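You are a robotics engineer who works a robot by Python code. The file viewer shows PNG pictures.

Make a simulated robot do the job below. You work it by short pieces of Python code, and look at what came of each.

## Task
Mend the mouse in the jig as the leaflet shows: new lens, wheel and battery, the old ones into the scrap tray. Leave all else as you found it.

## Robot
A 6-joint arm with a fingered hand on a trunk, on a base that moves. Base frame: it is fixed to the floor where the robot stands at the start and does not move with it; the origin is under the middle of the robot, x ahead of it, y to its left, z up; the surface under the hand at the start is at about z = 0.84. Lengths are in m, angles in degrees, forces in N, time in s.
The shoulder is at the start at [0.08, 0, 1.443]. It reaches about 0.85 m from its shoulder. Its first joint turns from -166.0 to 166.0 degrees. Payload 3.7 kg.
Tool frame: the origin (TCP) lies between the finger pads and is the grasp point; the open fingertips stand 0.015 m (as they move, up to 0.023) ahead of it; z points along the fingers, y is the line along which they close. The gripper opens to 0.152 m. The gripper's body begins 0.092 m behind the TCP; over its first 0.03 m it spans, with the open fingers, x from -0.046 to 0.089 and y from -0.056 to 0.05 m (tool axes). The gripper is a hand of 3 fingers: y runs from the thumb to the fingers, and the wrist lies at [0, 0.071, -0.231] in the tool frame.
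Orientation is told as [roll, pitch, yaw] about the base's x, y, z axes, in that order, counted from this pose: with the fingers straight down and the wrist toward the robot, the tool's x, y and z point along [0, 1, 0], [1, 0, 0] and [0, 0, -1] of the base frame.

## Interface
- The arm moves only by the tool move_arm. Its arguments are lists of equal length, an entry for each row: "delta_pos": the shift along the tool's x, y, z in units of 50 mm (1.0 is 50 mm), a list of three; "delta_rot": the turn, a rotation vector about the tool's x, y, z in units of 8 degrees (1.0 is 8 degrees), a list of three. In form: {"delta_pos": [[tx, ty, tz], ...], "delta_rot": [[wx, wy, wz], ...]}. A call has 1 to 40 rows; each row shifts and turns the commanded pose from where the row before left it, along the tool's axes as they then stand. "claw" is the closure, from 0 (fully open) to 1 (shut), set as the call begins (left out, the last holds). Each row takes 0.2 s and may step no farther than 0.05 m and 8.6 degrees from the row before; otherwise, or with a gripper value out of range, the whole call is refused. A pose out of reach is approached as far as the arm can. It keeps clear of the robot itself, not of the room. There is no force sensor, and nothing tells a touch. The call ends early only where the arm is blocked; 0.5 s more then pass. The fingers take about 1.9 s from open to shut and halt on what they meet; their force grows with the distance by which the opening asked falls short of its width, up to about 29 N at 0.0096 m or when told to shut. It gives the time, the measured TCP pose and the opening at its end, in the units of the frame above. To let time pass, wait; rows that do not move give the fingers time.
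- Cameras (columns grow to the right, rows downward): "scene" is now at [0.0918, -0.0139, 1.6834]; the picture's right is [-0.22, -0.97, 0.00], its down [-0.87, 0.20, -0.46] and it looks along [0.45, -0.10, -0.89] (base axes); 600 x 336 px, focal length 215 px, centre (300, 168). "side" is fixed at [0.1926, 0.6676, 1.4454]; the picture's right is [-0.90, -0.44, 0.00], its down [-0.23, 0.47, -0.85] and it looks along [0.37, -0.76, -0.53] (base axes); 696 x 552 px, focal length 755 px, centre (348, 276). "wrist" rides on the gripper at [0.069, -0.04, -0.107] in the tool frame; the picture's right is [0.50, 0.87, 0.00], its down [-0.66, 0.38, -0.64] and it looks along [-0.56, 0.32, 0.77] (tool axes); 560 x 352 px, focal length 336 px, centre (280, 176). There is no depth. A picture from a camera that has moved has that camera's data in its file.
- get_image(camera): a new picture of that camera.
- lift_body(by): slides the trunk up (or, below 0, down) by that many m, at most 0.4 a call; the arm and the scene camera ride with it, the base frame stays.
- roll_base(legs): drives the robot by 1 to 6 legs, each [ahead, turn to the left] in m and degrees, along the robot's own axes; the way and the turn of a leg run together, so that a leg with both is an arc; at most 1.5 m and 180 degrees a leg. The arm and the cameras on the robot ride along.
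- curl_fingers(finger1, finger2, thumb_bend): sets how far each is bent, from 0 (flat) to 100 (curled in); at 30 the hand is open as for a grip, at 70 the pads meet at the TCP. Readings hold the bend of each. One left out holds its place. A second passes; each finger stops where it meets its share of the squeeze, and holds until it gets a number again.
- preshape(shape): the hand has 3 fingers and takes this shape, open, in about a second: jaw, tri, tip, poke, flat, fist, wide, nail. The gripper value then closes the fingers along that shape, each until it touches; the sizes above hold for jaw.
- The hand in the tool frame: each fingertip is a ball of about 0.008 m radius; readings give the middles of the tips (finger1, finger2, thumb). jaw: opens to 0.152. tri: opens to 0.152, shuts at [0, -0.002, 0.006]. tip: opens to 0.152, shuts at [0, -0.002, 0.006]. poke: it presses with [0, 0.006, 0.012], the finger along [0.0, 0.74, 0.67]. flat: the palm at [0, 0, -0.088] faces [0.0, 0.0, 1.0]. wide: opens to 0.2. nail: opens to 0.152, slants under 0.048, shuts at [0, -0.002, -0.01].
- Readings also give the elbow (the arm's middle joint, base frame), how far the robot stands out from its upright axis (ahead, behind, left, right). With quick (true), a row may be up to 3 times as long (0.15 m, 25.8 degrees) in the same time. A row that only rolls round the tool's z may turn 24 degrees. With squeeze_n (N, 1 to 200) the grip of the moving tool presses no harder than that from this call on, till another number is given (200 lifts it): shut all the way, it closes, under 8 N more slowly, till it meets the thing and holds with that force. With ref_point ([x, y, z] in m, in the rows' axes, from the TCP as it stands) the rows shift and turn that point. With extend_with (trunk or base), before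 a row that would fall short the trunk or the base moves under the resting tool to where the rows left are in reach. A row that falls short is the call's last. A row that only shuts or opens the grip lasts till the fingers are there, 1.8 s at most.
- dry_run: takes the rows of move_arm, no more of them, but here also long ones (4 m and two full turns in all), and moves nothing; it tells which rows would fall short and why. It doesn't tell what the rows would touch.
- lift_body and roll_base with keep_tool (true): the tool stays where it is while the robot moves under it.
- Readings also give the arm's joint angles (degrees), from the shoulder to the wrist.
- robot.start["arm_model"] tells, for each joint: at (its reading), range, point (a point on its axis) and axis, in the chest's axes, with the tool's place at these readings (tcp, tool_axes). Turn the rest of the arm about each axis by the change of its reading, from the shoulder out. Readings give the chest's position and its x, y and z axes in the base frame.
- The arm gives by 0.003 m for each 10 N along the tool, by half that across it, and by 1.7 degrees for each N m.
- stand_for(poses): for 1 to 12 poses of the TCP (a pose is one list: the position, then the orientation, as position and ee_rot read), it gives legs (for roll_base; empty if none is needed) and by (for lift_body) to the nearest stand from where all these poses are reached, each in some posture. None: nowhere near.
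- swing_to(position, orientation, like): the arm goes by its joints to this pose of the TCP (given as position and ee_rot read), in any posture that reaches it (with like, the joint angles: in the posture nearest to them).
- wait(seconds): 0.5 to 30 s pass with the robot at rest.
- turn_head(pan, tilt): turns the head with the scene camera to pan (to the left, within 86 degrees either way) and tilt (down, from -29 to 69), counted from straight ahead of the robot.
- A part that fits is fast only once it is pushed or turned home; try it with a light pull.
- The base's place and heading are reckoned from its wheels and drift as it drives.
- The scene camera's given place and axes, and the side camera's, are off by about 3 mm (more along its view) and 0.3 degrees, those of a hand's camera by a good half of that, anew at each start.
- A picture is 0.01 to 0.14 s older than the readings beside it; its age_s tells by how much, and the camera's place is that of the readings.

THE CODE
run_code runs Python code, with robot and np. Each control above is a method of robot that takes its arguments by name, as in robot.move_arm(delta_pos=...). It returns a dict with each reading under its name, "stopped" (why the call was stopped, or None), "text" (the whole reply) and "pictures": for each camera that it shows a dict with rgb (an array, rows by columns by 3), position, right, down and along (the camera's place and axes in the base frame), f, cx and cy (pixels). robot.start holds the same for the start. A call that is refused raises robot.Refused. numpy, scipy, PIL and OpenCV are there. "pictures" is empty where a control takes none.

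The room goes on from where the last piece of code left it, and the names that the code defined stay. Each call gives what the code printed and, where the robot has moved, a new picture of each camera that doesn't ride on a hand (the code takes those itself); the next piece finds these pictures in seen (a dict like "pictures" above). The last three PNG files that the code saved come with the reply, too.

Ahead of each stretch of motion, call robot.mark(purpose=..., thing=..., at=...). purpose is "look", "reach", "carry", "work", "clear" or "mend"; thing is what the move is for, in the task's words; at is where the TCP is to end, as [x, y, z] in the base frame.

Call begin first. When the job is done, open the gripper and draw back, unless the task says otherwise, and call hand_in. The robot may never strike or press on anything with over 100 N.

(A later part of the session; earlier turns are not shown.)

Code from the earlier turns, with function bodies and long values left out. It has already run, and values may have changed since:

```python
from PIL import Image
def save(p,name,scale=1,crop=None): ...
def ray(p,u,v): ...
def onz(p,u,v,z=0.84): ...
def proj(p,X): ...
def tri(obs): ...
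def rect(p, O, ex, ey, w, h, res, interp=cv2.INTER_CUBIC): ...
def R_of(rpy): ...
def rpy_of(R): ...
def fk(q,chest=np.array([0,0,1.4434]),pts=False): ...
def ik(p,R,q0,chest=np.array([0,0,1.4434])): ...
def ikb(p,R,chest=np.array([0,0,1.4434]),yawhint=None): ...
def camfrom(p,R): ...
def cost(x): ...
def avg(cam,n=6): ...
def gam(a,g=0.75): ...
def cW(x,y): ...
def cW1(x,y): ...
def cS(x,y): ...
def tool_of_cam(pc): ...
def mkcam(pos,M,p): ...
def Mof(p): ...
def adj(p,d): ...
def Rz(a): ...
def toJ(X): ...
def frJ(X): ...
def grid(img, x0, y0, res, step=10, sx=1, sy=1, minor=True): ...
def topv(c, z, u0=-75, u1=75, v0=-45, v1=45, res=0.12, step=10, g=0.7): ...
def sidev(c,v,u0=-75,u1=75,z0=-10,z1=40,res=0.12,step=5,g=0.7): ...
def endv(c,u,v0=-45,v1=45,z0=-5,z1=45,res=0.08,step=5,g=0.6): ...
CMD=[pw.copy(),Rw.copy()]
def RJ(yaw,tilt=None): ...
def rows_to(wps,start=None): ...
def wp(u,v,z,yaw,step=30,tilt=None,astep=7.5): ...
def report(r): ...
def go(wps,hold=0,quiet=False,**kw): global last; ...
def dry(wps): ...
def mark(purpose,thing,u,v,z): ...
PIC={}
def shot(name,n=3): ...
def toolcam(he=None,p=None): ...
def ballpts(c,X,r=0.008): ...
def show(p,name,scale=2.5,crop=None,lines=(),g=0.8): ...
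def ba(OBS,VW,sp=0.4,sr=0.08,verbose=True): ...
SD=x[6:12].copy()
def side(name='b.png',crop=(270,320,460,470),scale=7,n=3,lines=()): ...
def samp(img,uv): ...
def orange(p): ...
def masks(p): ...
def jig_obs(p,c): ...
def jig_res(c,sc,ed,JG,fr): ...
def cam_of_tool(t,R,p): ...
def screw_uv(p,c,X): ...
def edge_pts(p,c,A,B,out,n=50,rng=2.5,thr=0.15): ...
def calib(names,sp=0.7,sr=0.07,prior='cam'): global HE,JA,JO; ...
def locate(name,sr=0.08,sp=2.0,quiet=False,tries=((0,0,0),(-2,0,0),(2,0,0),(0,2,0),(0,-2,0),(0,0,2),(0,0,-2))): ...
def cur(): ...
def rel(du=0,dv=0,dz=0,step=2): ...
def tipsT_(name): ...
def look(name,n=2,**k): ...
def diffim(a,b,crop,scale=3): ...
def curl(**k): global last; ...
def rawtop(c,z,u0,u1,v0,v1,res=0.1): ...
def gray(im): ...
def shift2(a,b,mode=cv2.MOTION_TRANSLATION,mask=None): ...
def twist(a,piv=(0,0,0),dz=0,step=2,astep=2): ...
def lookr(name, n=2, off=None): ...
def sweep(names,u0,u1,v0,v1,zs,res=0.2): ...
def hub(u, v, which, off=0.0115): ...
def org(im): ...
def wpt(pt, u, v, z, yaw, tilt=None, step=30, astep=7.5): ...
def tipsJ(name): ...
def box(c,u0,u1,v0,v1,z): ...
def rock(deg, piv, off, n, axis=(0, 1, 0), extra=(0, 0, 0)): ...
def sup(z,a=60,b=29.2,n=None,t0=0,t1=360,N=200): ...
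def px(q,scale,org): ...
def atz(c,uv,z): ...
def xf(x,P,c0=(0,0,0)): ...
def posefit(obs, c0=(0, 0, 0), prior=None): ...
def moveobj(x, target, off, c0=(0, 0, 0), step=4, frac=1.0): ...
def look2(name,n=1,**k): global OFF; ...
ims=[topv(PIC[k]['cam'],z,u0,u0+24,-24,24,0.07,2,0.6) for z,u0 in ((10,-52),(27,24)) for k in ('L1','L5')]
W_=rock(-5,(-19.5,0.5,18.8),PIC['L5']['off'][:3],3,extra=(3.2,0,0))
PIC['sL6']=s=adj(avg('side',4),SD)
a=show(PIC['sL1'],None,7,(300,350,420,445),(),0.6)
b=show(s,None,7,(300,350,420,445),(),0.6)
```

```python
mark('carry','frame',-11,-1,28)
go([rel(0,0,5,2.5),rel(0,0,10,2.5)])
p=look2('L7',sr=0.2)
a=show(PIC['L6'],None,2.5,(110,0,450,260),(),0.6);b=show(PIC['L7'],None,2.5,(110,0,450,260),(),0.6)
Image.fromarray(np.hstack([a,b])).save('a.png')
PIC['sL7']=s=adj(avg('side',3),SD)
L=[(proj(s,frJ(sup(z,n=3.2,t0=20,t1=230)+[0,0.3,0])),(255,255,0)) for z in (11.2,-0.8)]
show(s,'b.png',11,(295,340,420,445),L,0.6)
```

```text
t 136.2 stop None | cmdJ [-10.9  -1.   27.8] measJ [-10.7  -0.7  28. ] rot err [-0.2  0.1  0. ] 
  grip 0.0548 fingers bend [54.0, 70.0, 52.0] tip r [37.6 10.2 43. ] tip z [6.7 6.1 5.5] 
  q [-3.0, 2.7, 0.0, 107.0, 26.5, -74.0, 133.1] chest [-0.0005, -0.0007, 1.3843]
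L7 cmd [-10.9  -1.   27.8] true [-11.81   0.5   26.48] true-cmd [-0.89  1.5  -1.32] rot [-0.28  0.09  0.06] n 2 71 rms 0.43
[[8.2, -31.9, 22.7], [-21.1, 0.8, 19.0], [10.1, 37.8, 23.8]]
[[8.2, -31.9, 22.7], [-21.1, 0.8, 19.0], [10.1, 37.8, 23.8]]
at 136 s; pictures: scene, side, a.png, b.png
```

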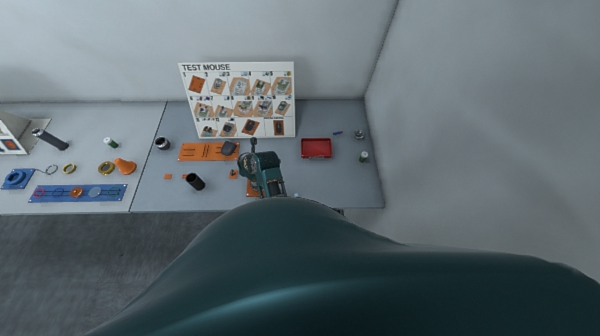

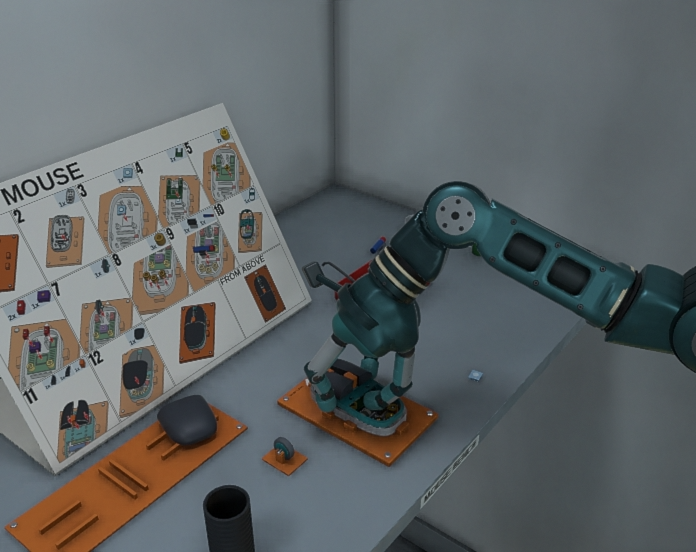

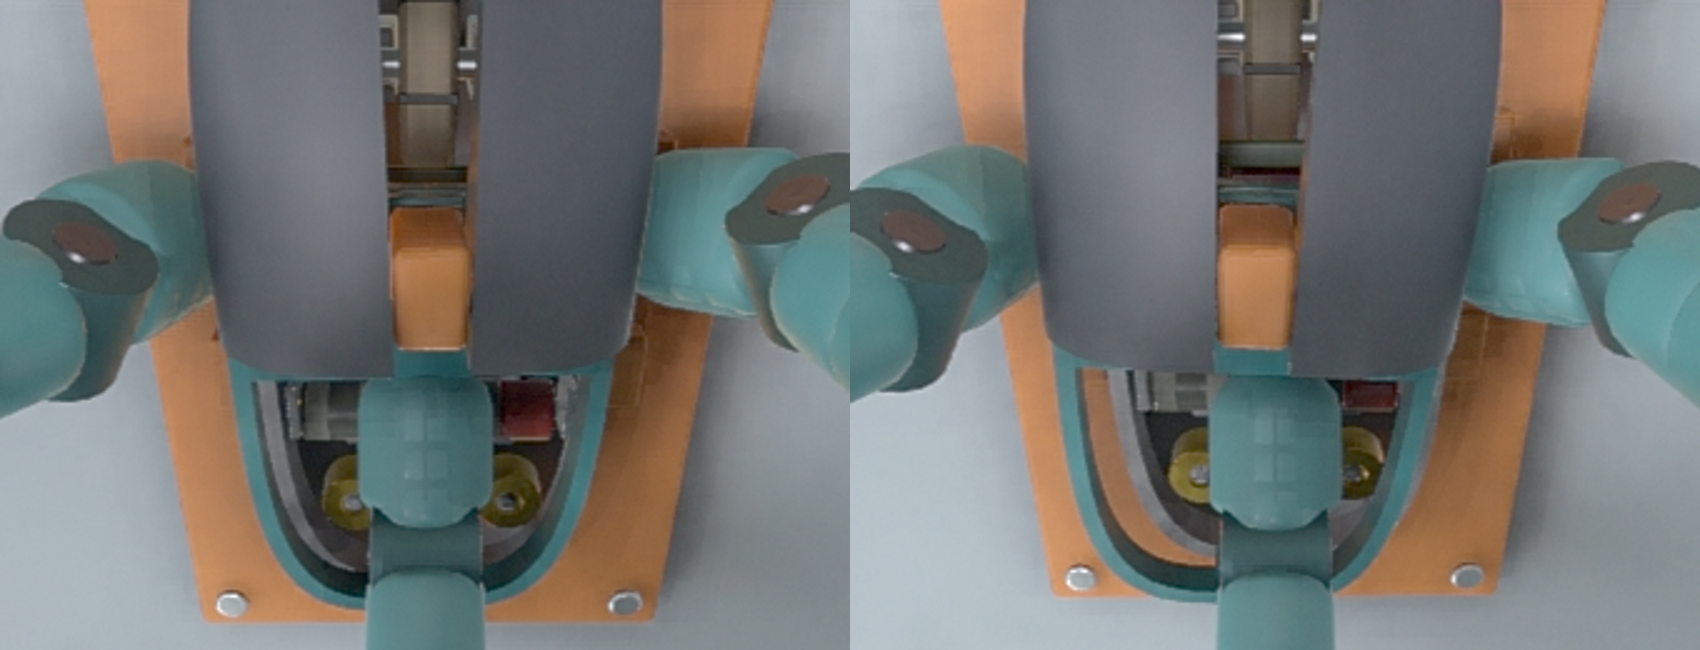

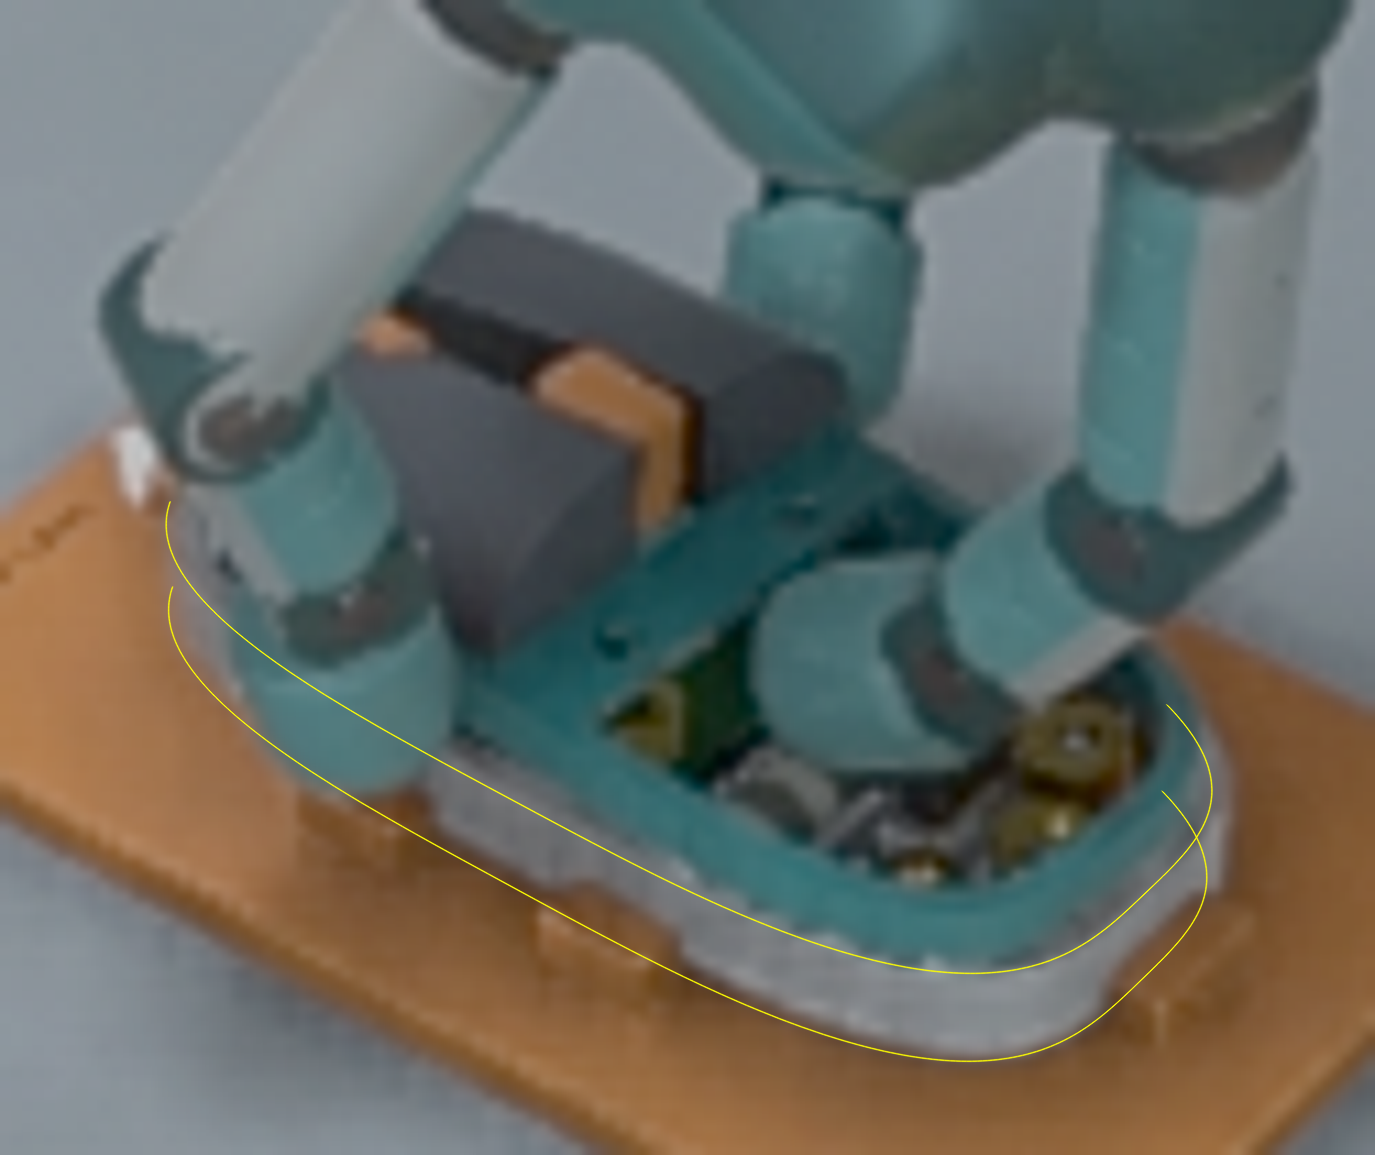

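```python
W_=[wp(-10.9,-2,40,-120.2,4,(0,-8,0)),wp(-10,-3,58,-120.2,9,(0,-7,0)),wp(0,-45,60,-120.2,22,(0,-4,0)),wp(12,-105,50,-120.2,22,(0,-1,0)),wp(14,-114,32,-120.2,10,(0,0,0))]
dry(W_+[wp(14,-114,8,-120.2)])
mark('carry','frame',14,-114,9)
go(W_[:2])
p=look2('M0',sr=0.1)
PIC['sM0']=s=adj(avg('side',3),SD)
show(s,'b.png',10,(295,320,425,445),(),0.6)
show(p,'a.png',2.5)
```

```text
16 rows: every row is in reach
fingertips at the last pose, as now bent (base frame): [[0.48, -0.089, 0.85], [0.459, -0.052, 0.852], [0.498, -0.021, 0.851]]
t 138.2 stop None | cmdJ [-10.  -3.  58.] measJ [-10.9  -2.9  57.8] rot err [-0.2 -0.3  0.2] 
  grip 0.0538 fingers bend [52.0, 69.0, 54.0] tip r [41.4 10.2 36.5] tip z [8.8 6.1 4.6] 
  q [-2.4, 4.5, 0.0, 111.8, 26.3, -80.6, 135.9] chest [-0.0005, -0.0007, 1.3844]
M0 cmd [-10.  -3.  58.] true [-9.89 -2.1  57.85] true-cmd [ 0.11  0.9  -0.15] rot [ 0.02 -0.03  0.16] n 1 47 rms 0.46
[[11.4, -38.1, 51.6], [-19.3, -1.7, 50.5], [8.5, 29.7, 55.5]]
[[11.4, -38.1, 51.6], [-19.3, -1.7, 50.5], [8.5, 29.7, 55.5]]
at 138 s; pictures: scene, side, b.png, a.png
```

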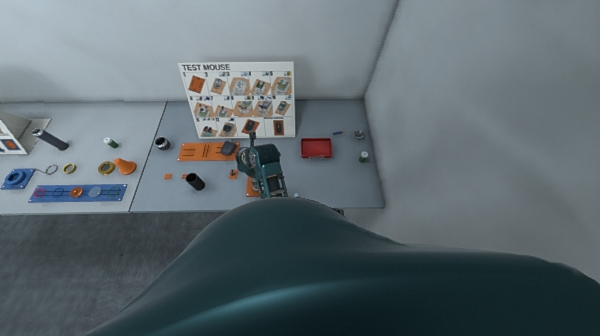

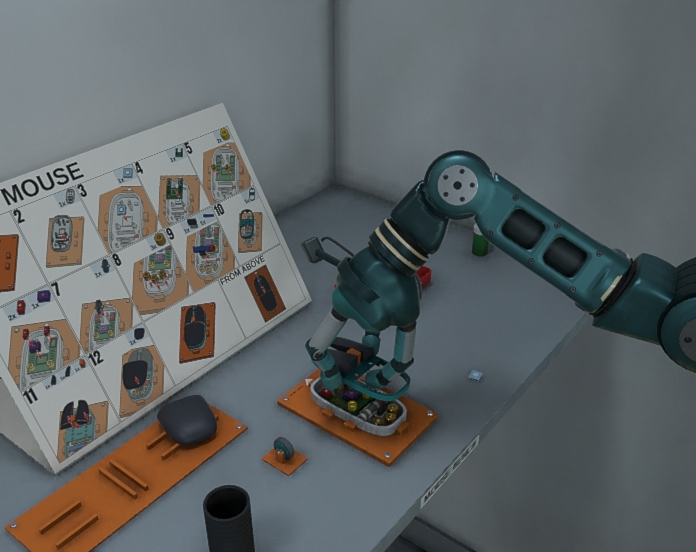

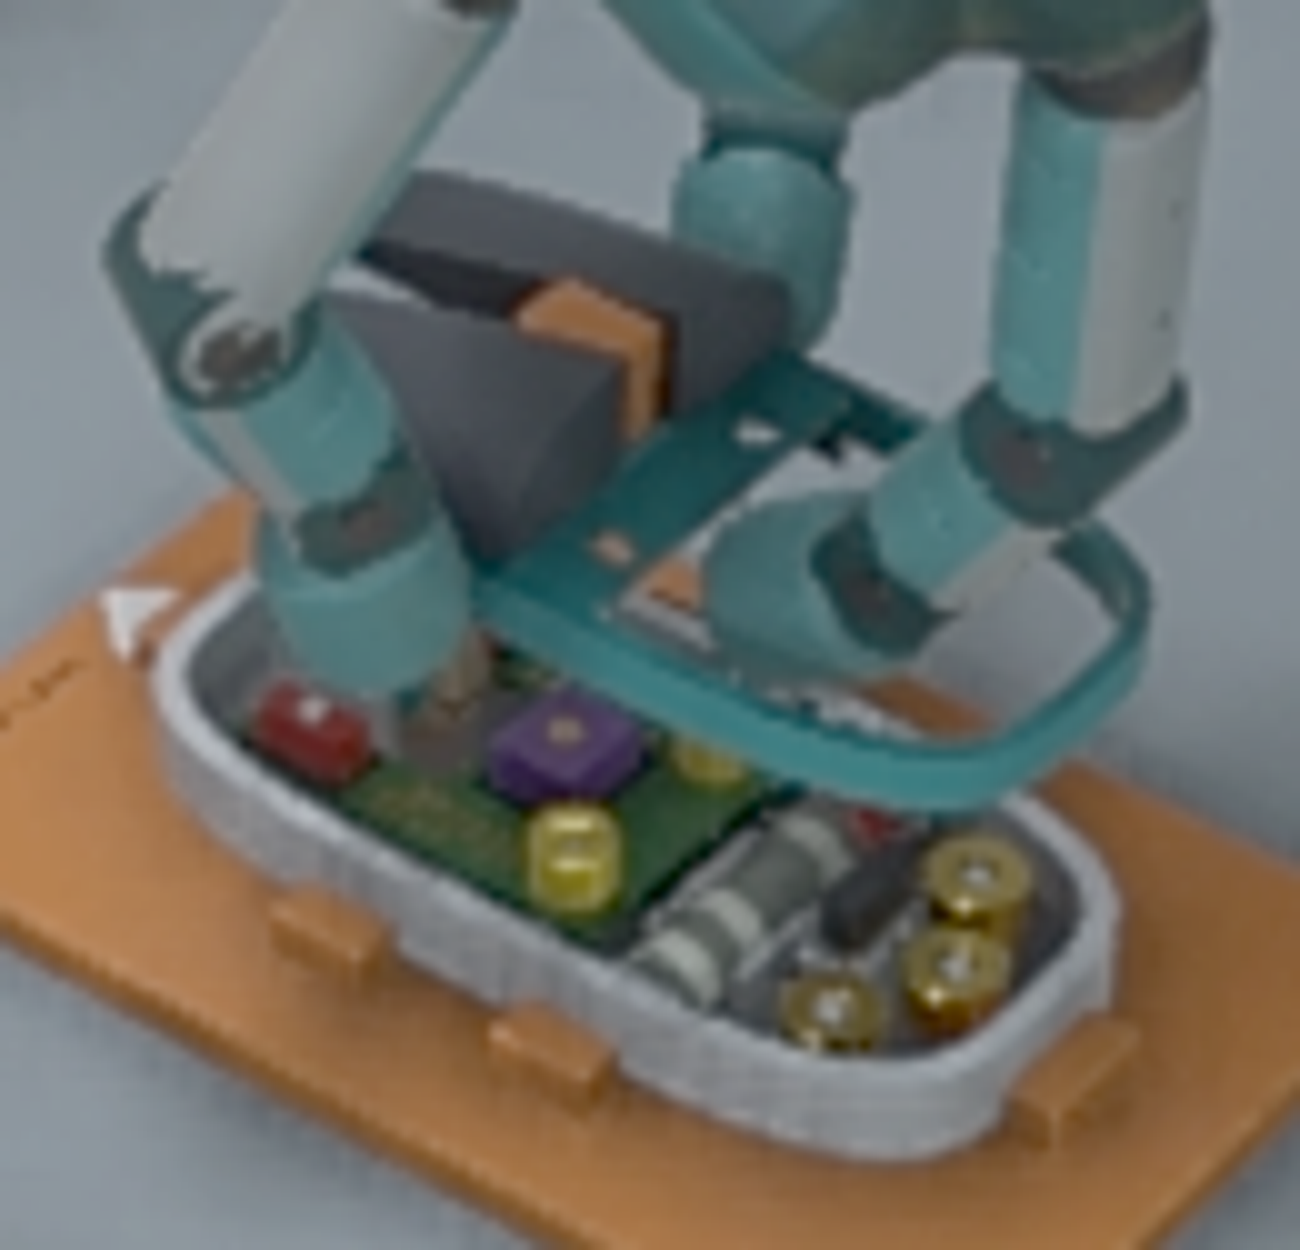

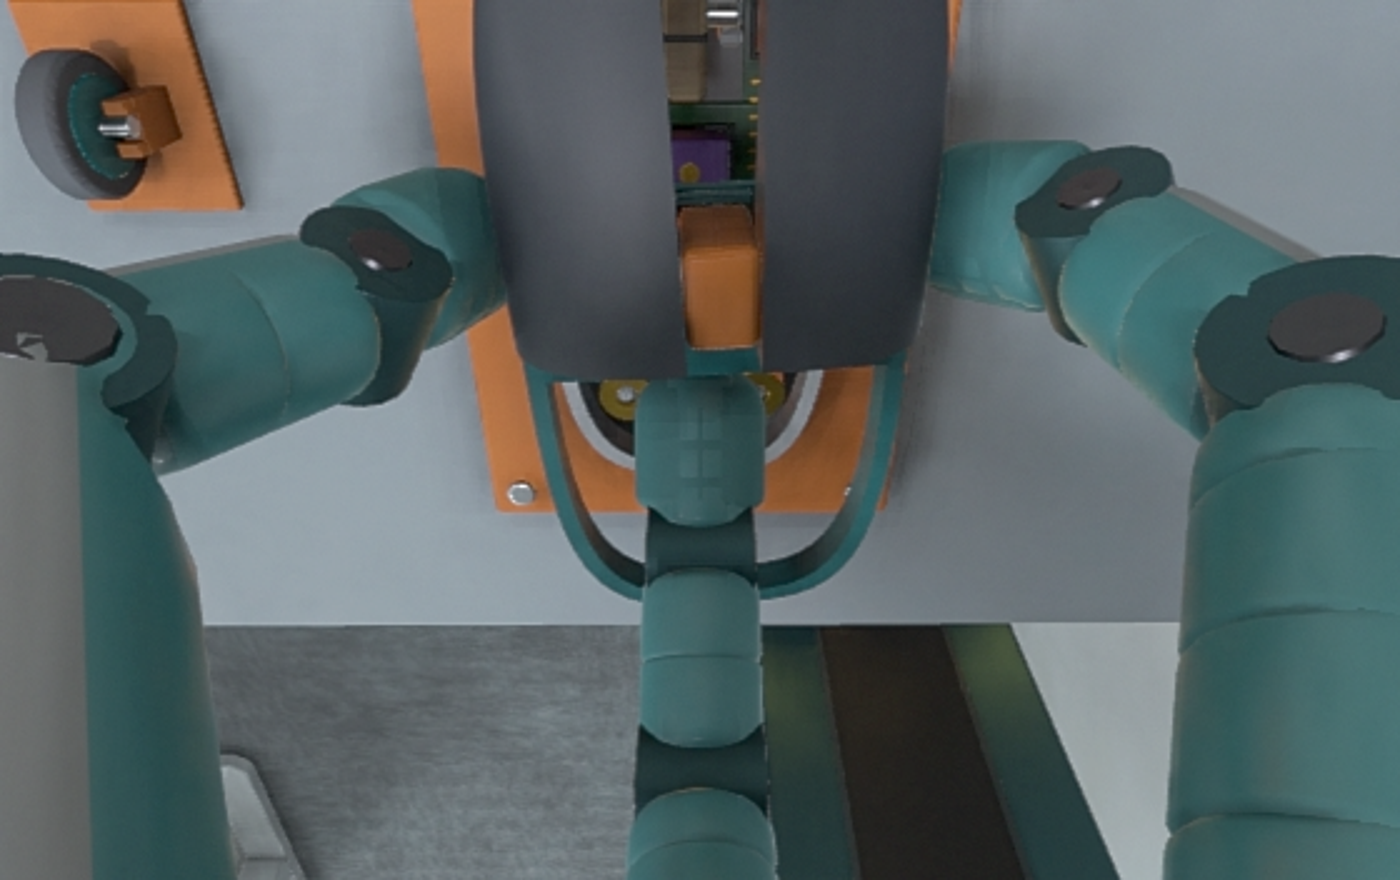

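```python
go(W_[2:])
p=lookr('M1',n=1)
PIC['sM1']=s=adj(avg('side',3),SD)
show(s,'b.png',7,(300,290,500,445),(),0.6)
show(p,'a.png',2.5)
```

```text
t 140.2 stop None | cmdJ [  14. -114.   32.] measJ [  13.8 -113.    32.3] rot err [-0.2 -0.2  0.2] 
  grip 0.0538 fingers bend [52.0, 69.0, 54.0] tip r [41.4 10.2 36.5] tip z [8.8 6.1 4.6] 
  q [17.2, 10.7, 0.0, 99.3, 35.6, -90.6, 121.0] chest [0.0003, -0.0003, 1.3849]
M1 cam TCP [  11.9 -112.2   32.8] read [  13.8 -113.    32.3] cmd [  14. -114.   32.]
at 140 s; pictures: scene, side, b.png, a.png
```

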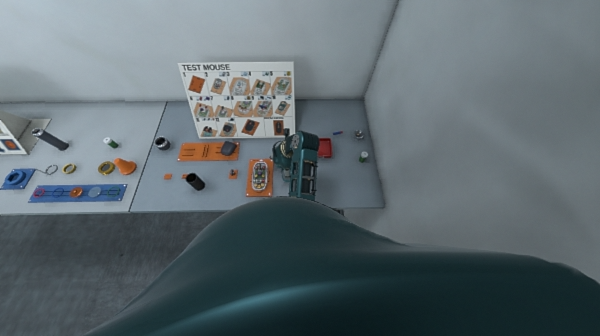

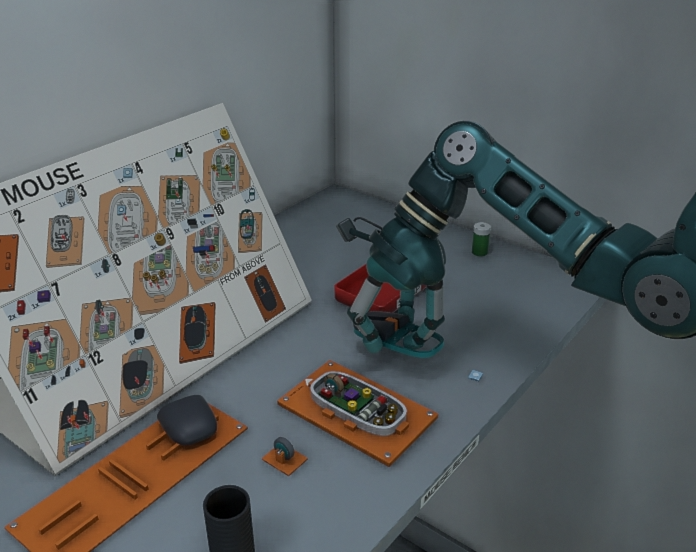

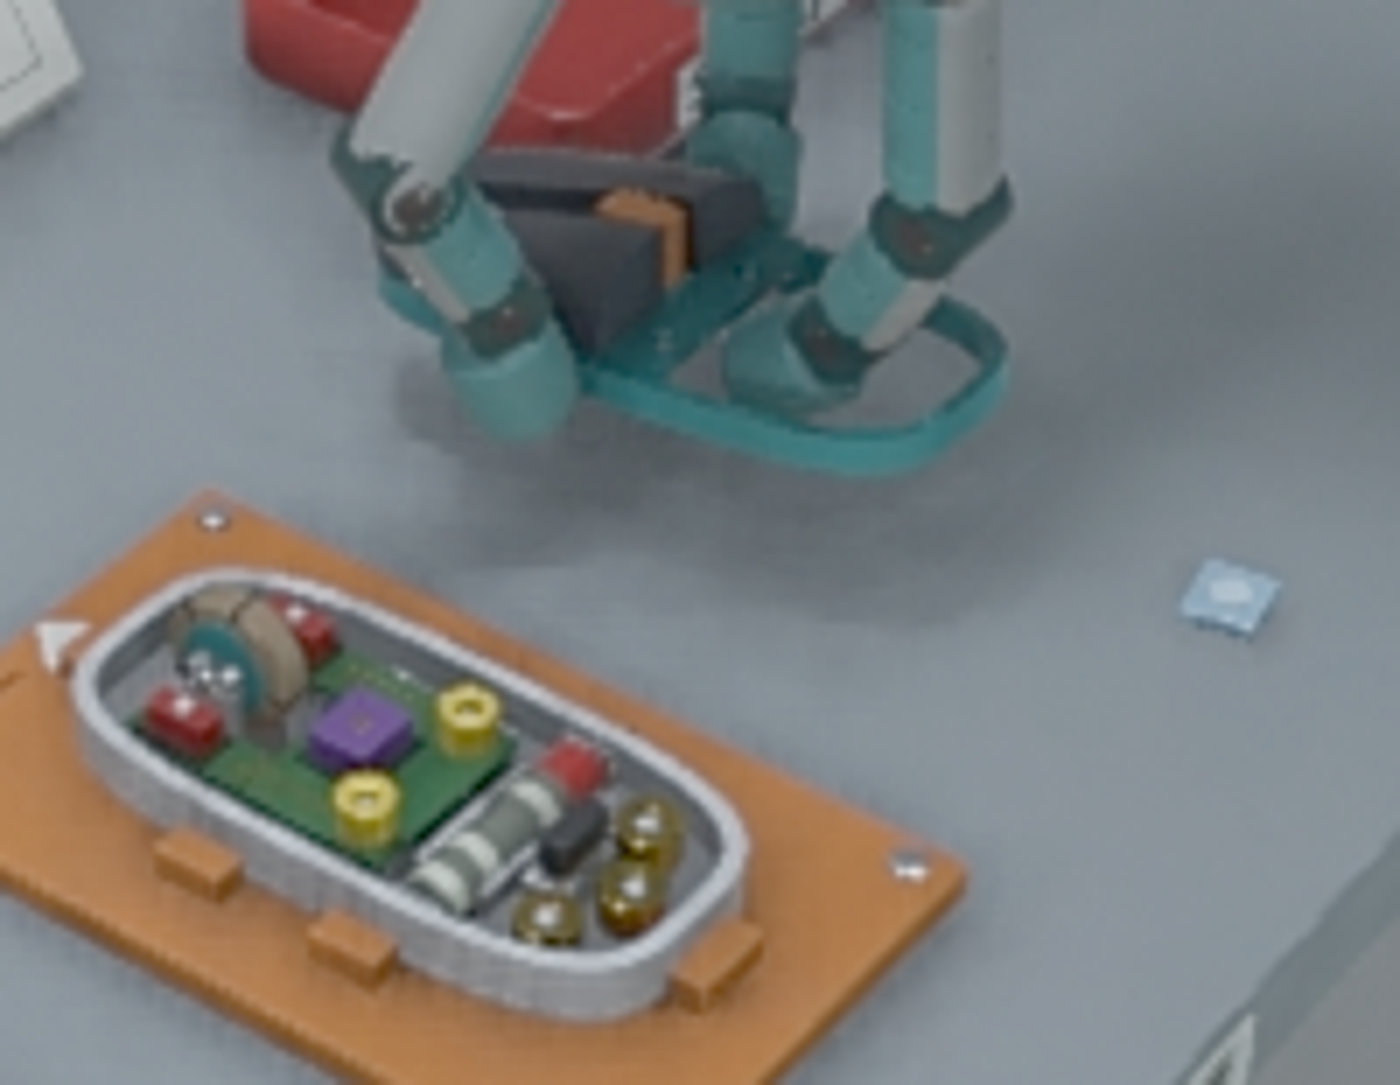

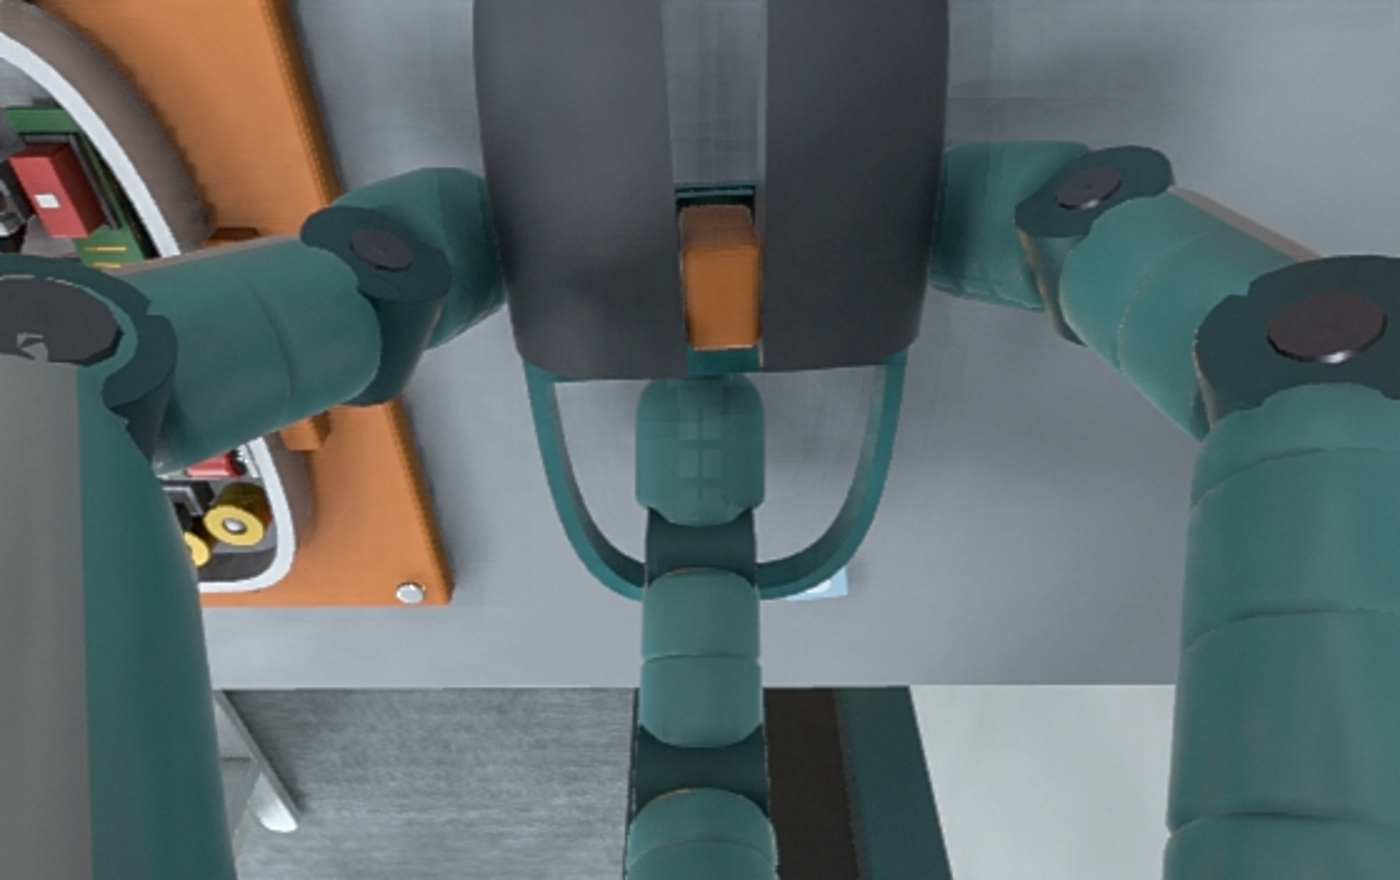

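```python
go([wp(14,-114,16,-120.2,8),wp(14,-114,8.3,-120.2,2.6)])
p=lookr('M2',n=1)
mark('clear','frame',14,-114,8.3)
curl(finger1=50,thumb_bend=50)
p=lookr('M3',n=2)
a=show(PIC['M2'],None,2.5,(110,0,450,290),(),0.6);b=show(PIC['M3'],None,2.5,(110,0,450,290),(),0.6)
Image.fromarray(np.hstack([a,b])).save('a.png')
PIC['sM3']=s=adj(avg('side',6),SD)
show(s,'b.png',9,(300,290,460,445),(),0.6)
```

```text
t 141.4 stop None | cmdJ [  14.  -114.     8.3] measJ [  16.2 -113.5    7.6] rot err [-0.3 -0.3  0.2] 
  grip 0.0538 fingers bend [52.0, 69.0, 54.0] tip r [41.4 10.2 36.5] tip z [8.8 6.1 4.6] 
  q [17.3, 10.3, 0.0, 94.7, 35.7, -86.5, 118.1] chest [0.0002, -0.0002, 1.3849]
M2 cam TCP [  15.  -114.8    7.6] read [  16.2 -113.5    7.6] cmd [  14.  -114.     8.3]
t 142.5 stop None | cmdJ [  14.  -114.     8.3] measJ [  16.1 -113.5    7.8] rot err [-0.3 -0.3  0.2] 
  grip 0.0648 fingers bend [50.0, 69.0, 50.0] tip r [45.6 10.6 48. ] tip z [5.8 5.8 6.1] 
  q [17.3, 10.2, 0.0, 94.8, 35.7, -86.5, 118.1] chest [0.0001, -0.0001, 1.3849]
M3 cam TCP [  14.9 -114.8    7.8] read [  16.1 -113.5    7.8] cmd [  14.  -114.     8.3]
at 142 s; pictures: scene, side, a.png, b.png
```

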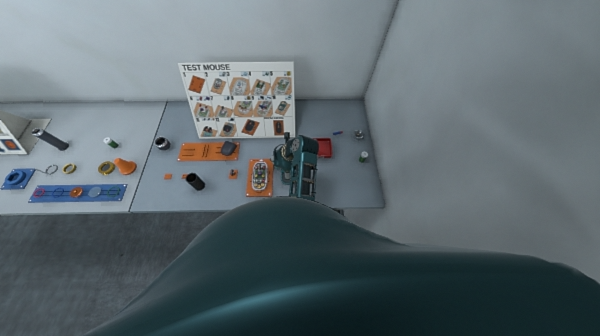

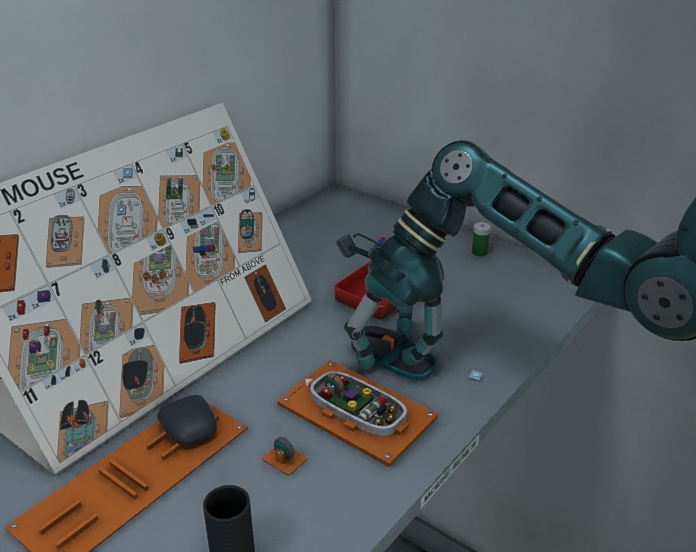

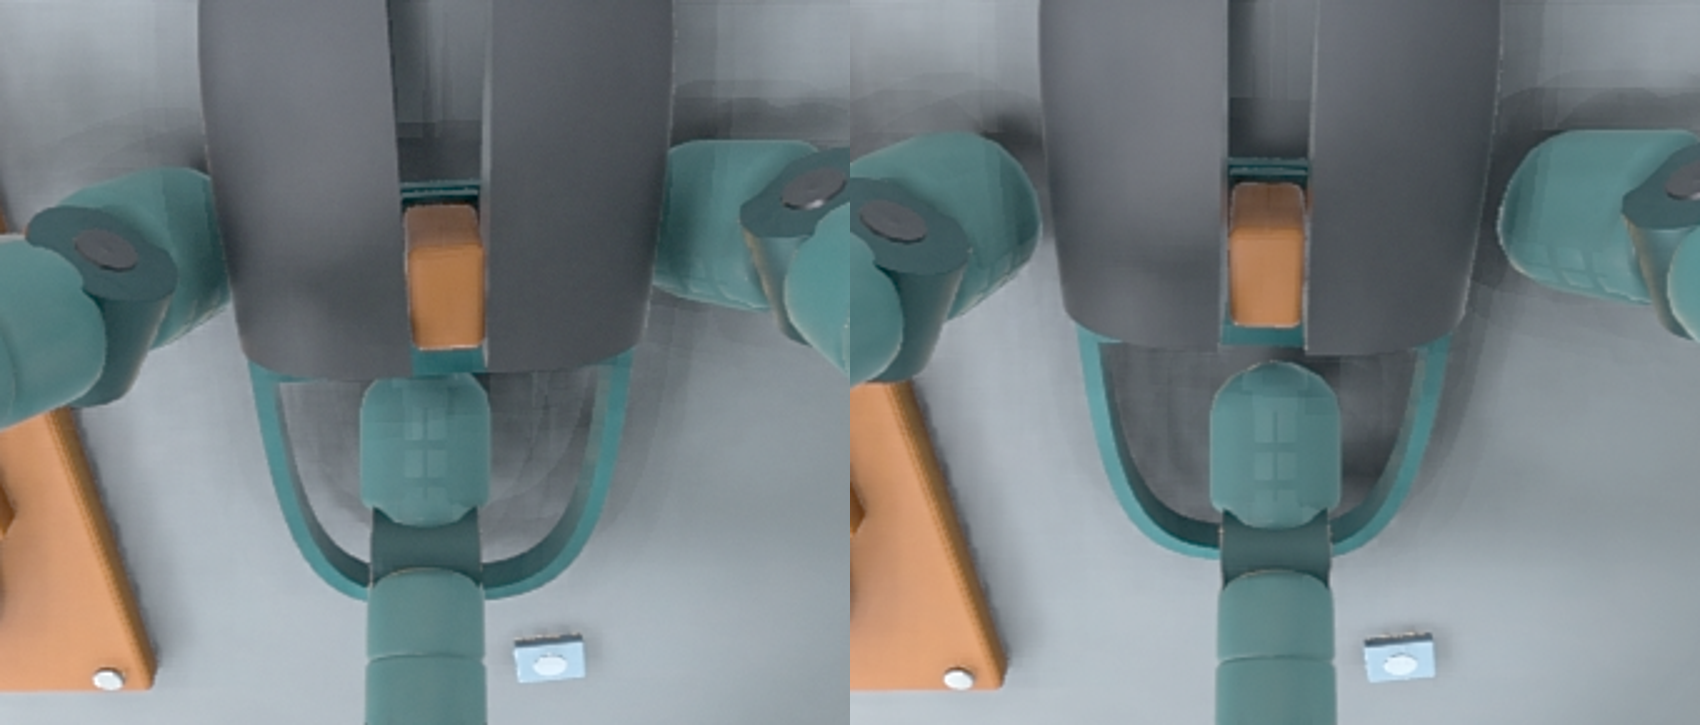

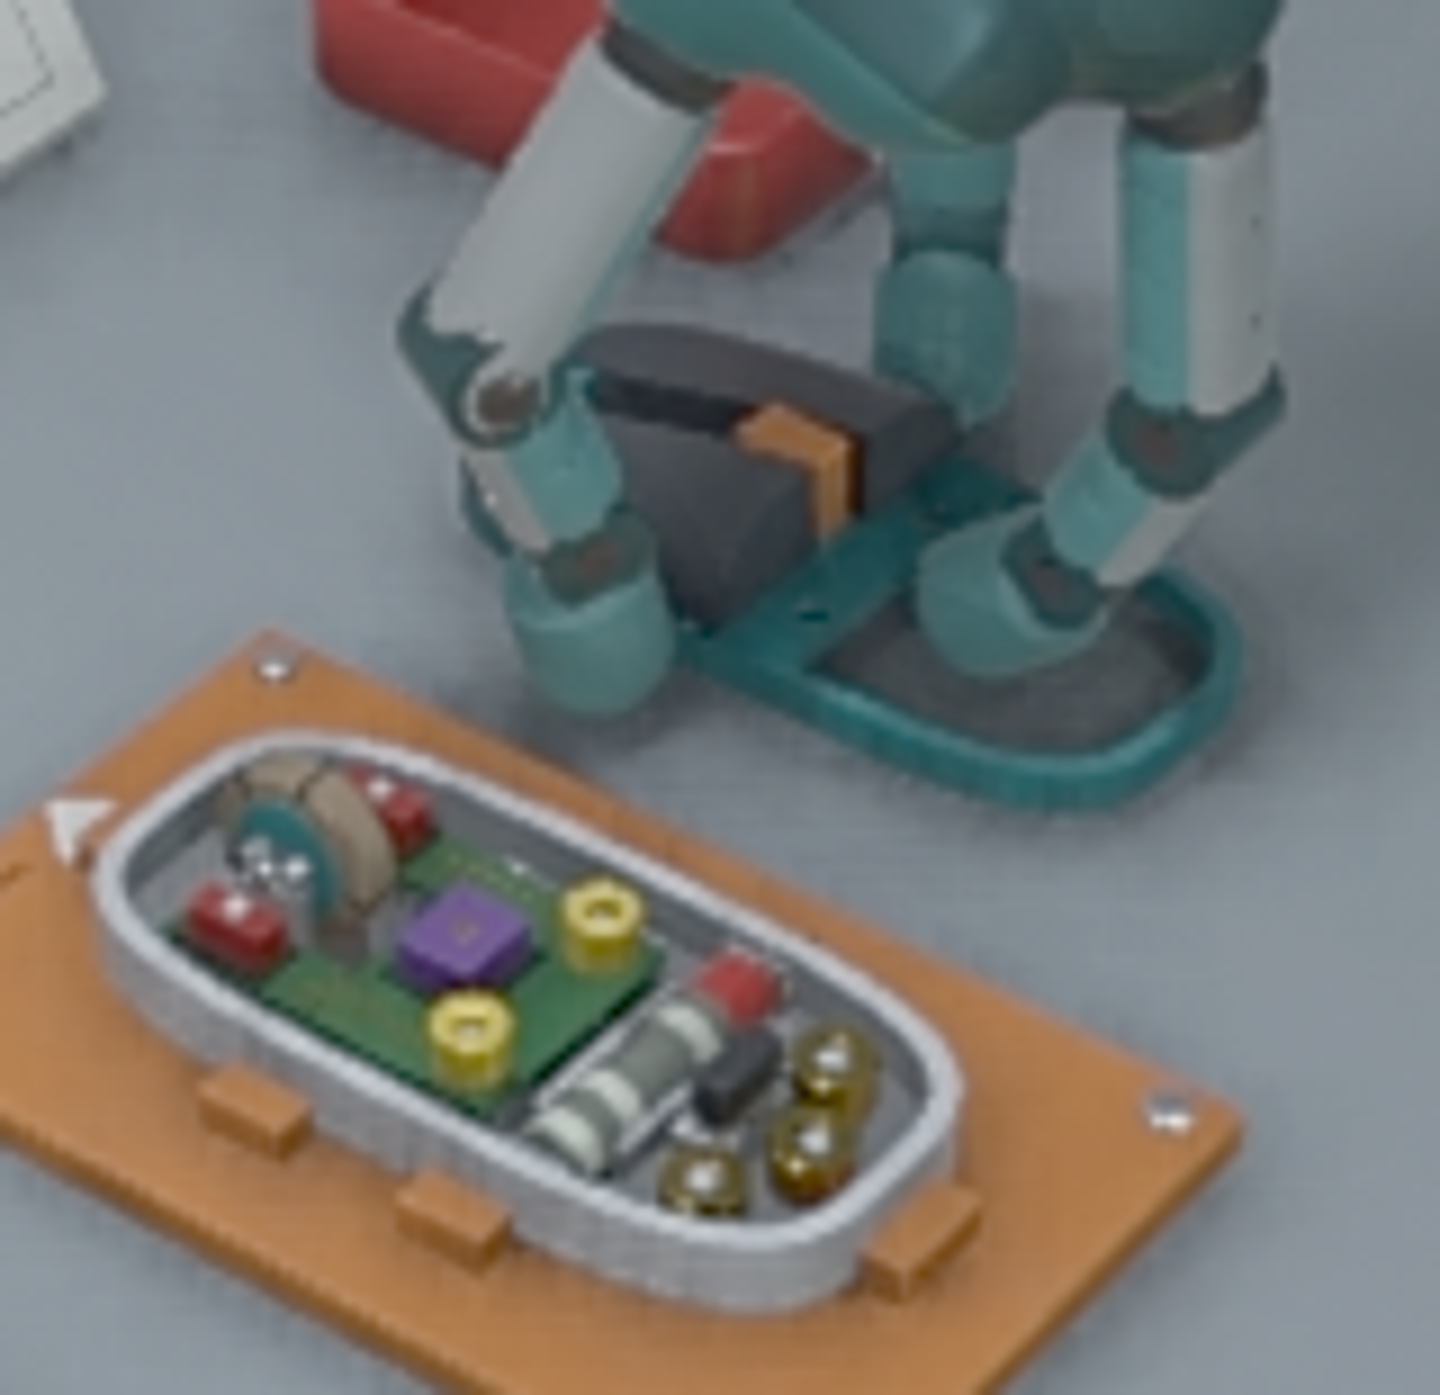

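```python
FRAME_PARK=(CMD[0].copy(),CMD[1].copy())
mark('clear','frame',14,-114,45)
go([wp(14,-114,46,-120.2,14)],quiet=True)
mark('reach','old wheel',34,-1,56)
go([wp(22,-70,62,-120.2,30),wp(34,-1,56,-120.2,26)],claw=0.45)
p=look2('M4',n=6,sr=0.1)
show(p,'a.png',5,(170,0,400,260),(),0.6)
Image.fromarray(topv(p['cam'],11,-65,65,-33,33,0.08,5,0.6)).save('b.png')
```

```text
t 144.8 stop None | cmdJ [34. -1. 56.] measJ [35.  -0.4 56.6] rot err [0.  0.  0.1] 
  grip 0.0832 jaw bend [48.0, 48.0, 48.0] tip r [49.4 49.1 49.7] tip z [6.  6.2 5.3] 
  q [0.1, 16.2, 0.0, 96.7, 28.8, -84.4, 136.2] chest [0.0003, 0.0002, 1.3846]
M4 cmd [34. -1. 56.] true [34.57  0.63 54.84] true-cmd [ 0.57  1.63 -1.16] rot [-0.02  0.14  0.17] n 0 121 rms 0.34
[[59.4, -42.1, 48.8], [-14.5, 0.6, 48.8], [59.4, 43.7, 49.5]]
[[59.4, -42.1, 48.8], [-14.5, 0.6, 48.8], [59.4, 43.7, 49.5]]
at 145 s; pictures: scene, side, a.png, b.png
```

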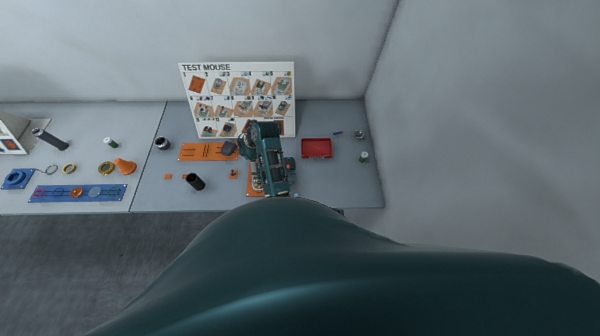

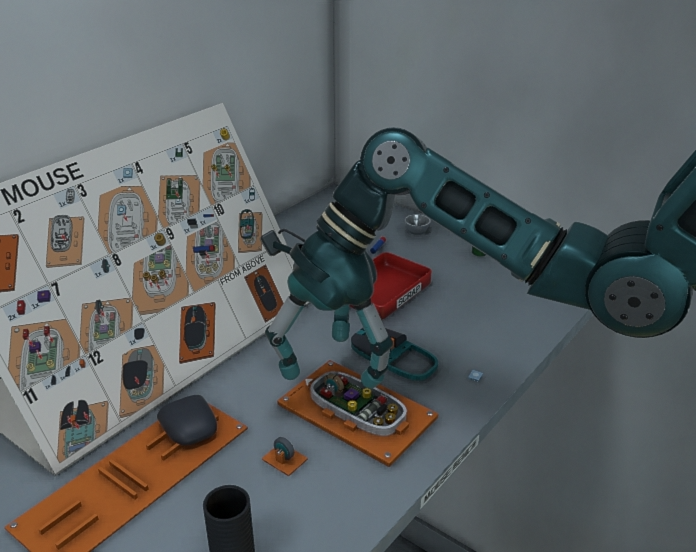

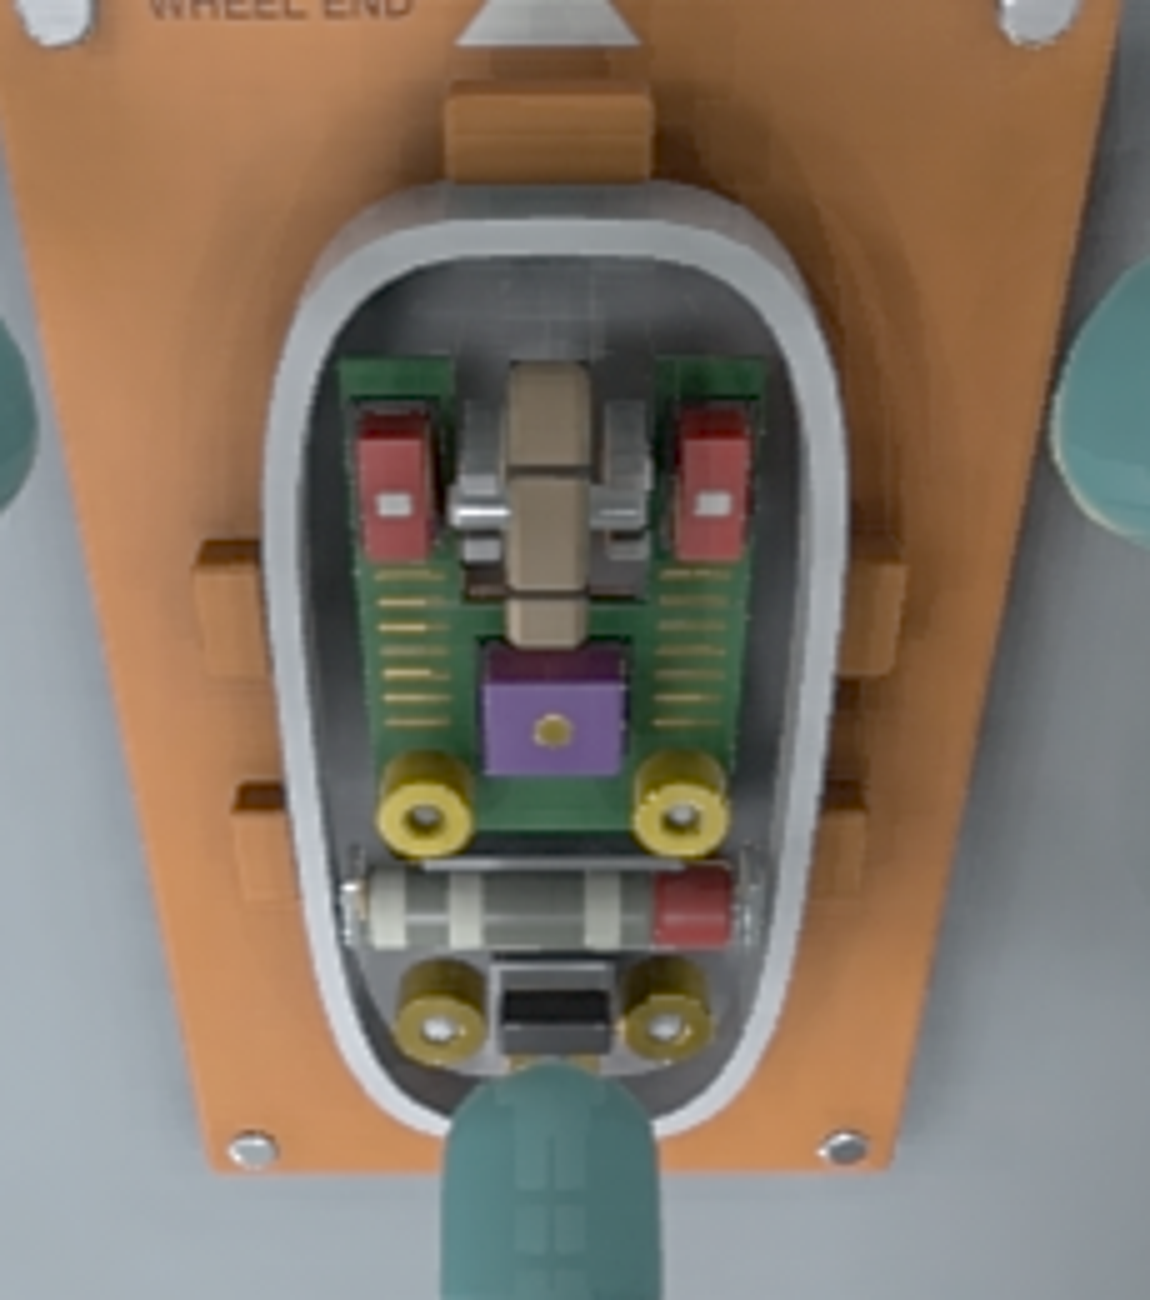

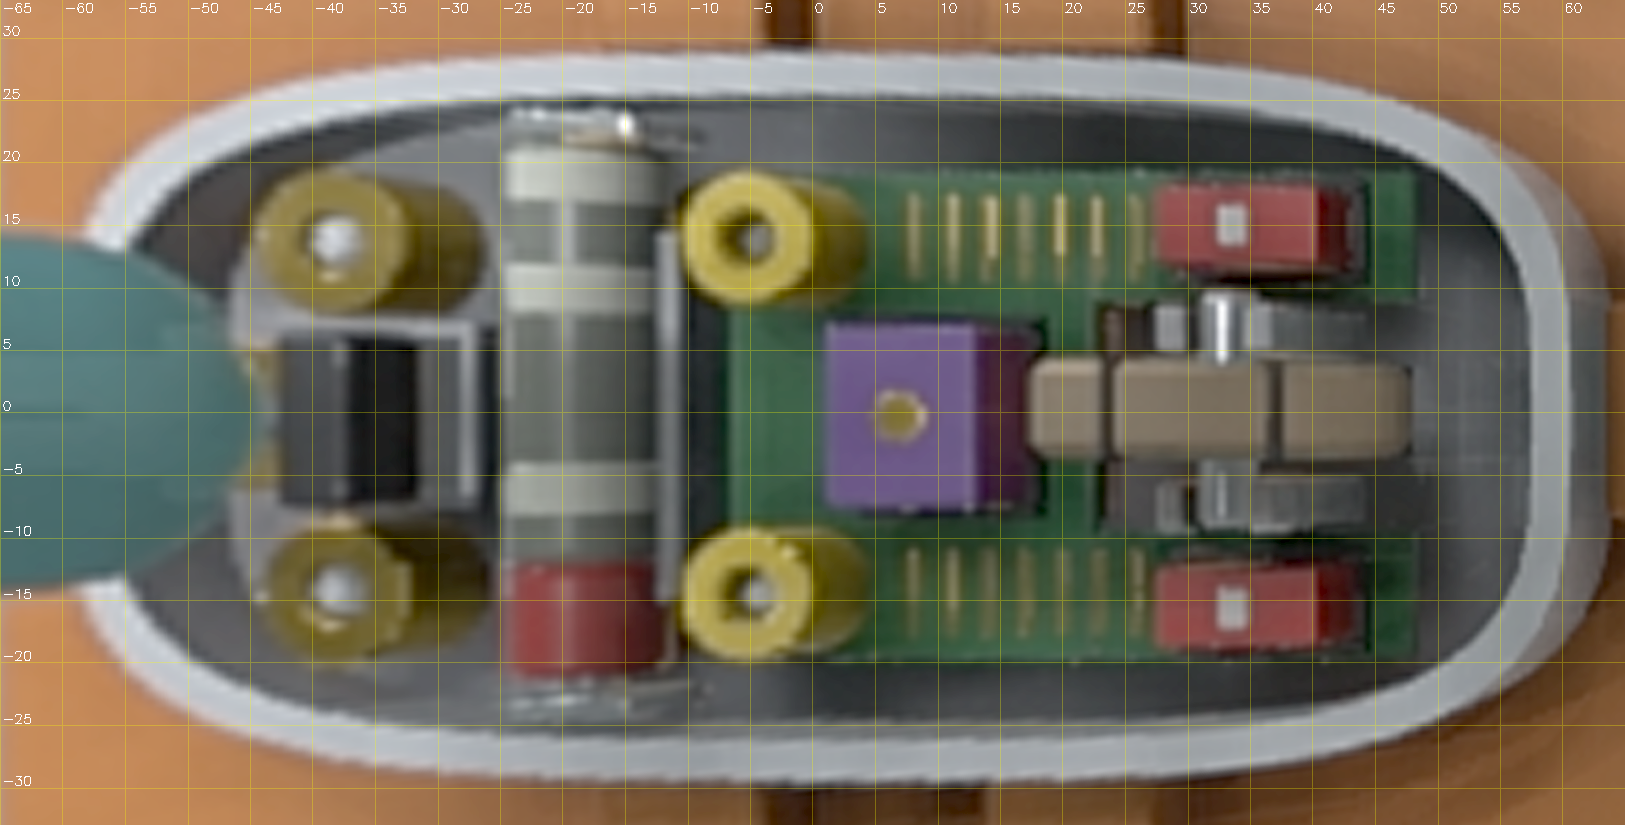

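```python
cw=PIC['M4']['cam'];sM=PIC['sM3']
for n,a,b in [('nutL',(426,818),(470,1030)),('nutR',(682,817),(602,908)),('sensor',(553,731),(465,930)),('swL',(394,503),(236,903)),('swR',(712,503),(380,788)),('wL',(438,1027),(703,1178)),('wR',(665,1027),(832,1058)),('dongle',(556,1036),(738,1066)),('screwRR',(845,1148),(1168,1113)),('screwFR',(1040,8),(273,667))]:
    X,e=tri([(cw,*px(a,5,(170,0))),(sM,*px(b,9,(300,290)))]);print(n,toJ(X).round(1),e)
show(sM,'a.png',16,(305,362,412,440),(),0.7)
```

```text
nutL [-3.1 13.4 13.5] [array([0.5, 0.4]), array([-0.3,  0.1])]
nutR [ -2.7 -14.8  14.3] [array([1. , 0.8]), array([-0.5,  0.3])]
sensor [ 8.8 -0.7 14.2] [array([0.8, 0.7]), array([-0.4,  0.2])]
swL [35.2 14.2 14.7] [array([1.2, 1. ]), array([-0.6,  0.2])]
swR [ 35.  -15.8  14.5] [array([1.3, 1.1]), array([-0.6,  0.3])]
wL [-39.9  13.7   9.4] [array([0.7, 0.6]), array([-0.4,  0.3])]
wR [-39.9 -14.7   9.3] [array([0.5, 0.4]), array([-0.3,  0.2])]
dongle [-35.1  -0.8  15.3] [array([0.2, 0.2]), array([-0.1,  0.1])]
screwRR [-74.  -42.2  -0.3] [array([0.1, 0.1]), array([-0.1,  0.1])]
screwFR [ 74.2 -42.1  -0.5] [array([0.4, 0.4]), array([-0.2,  0.1])]
at 145 s; pictures: a.png
```

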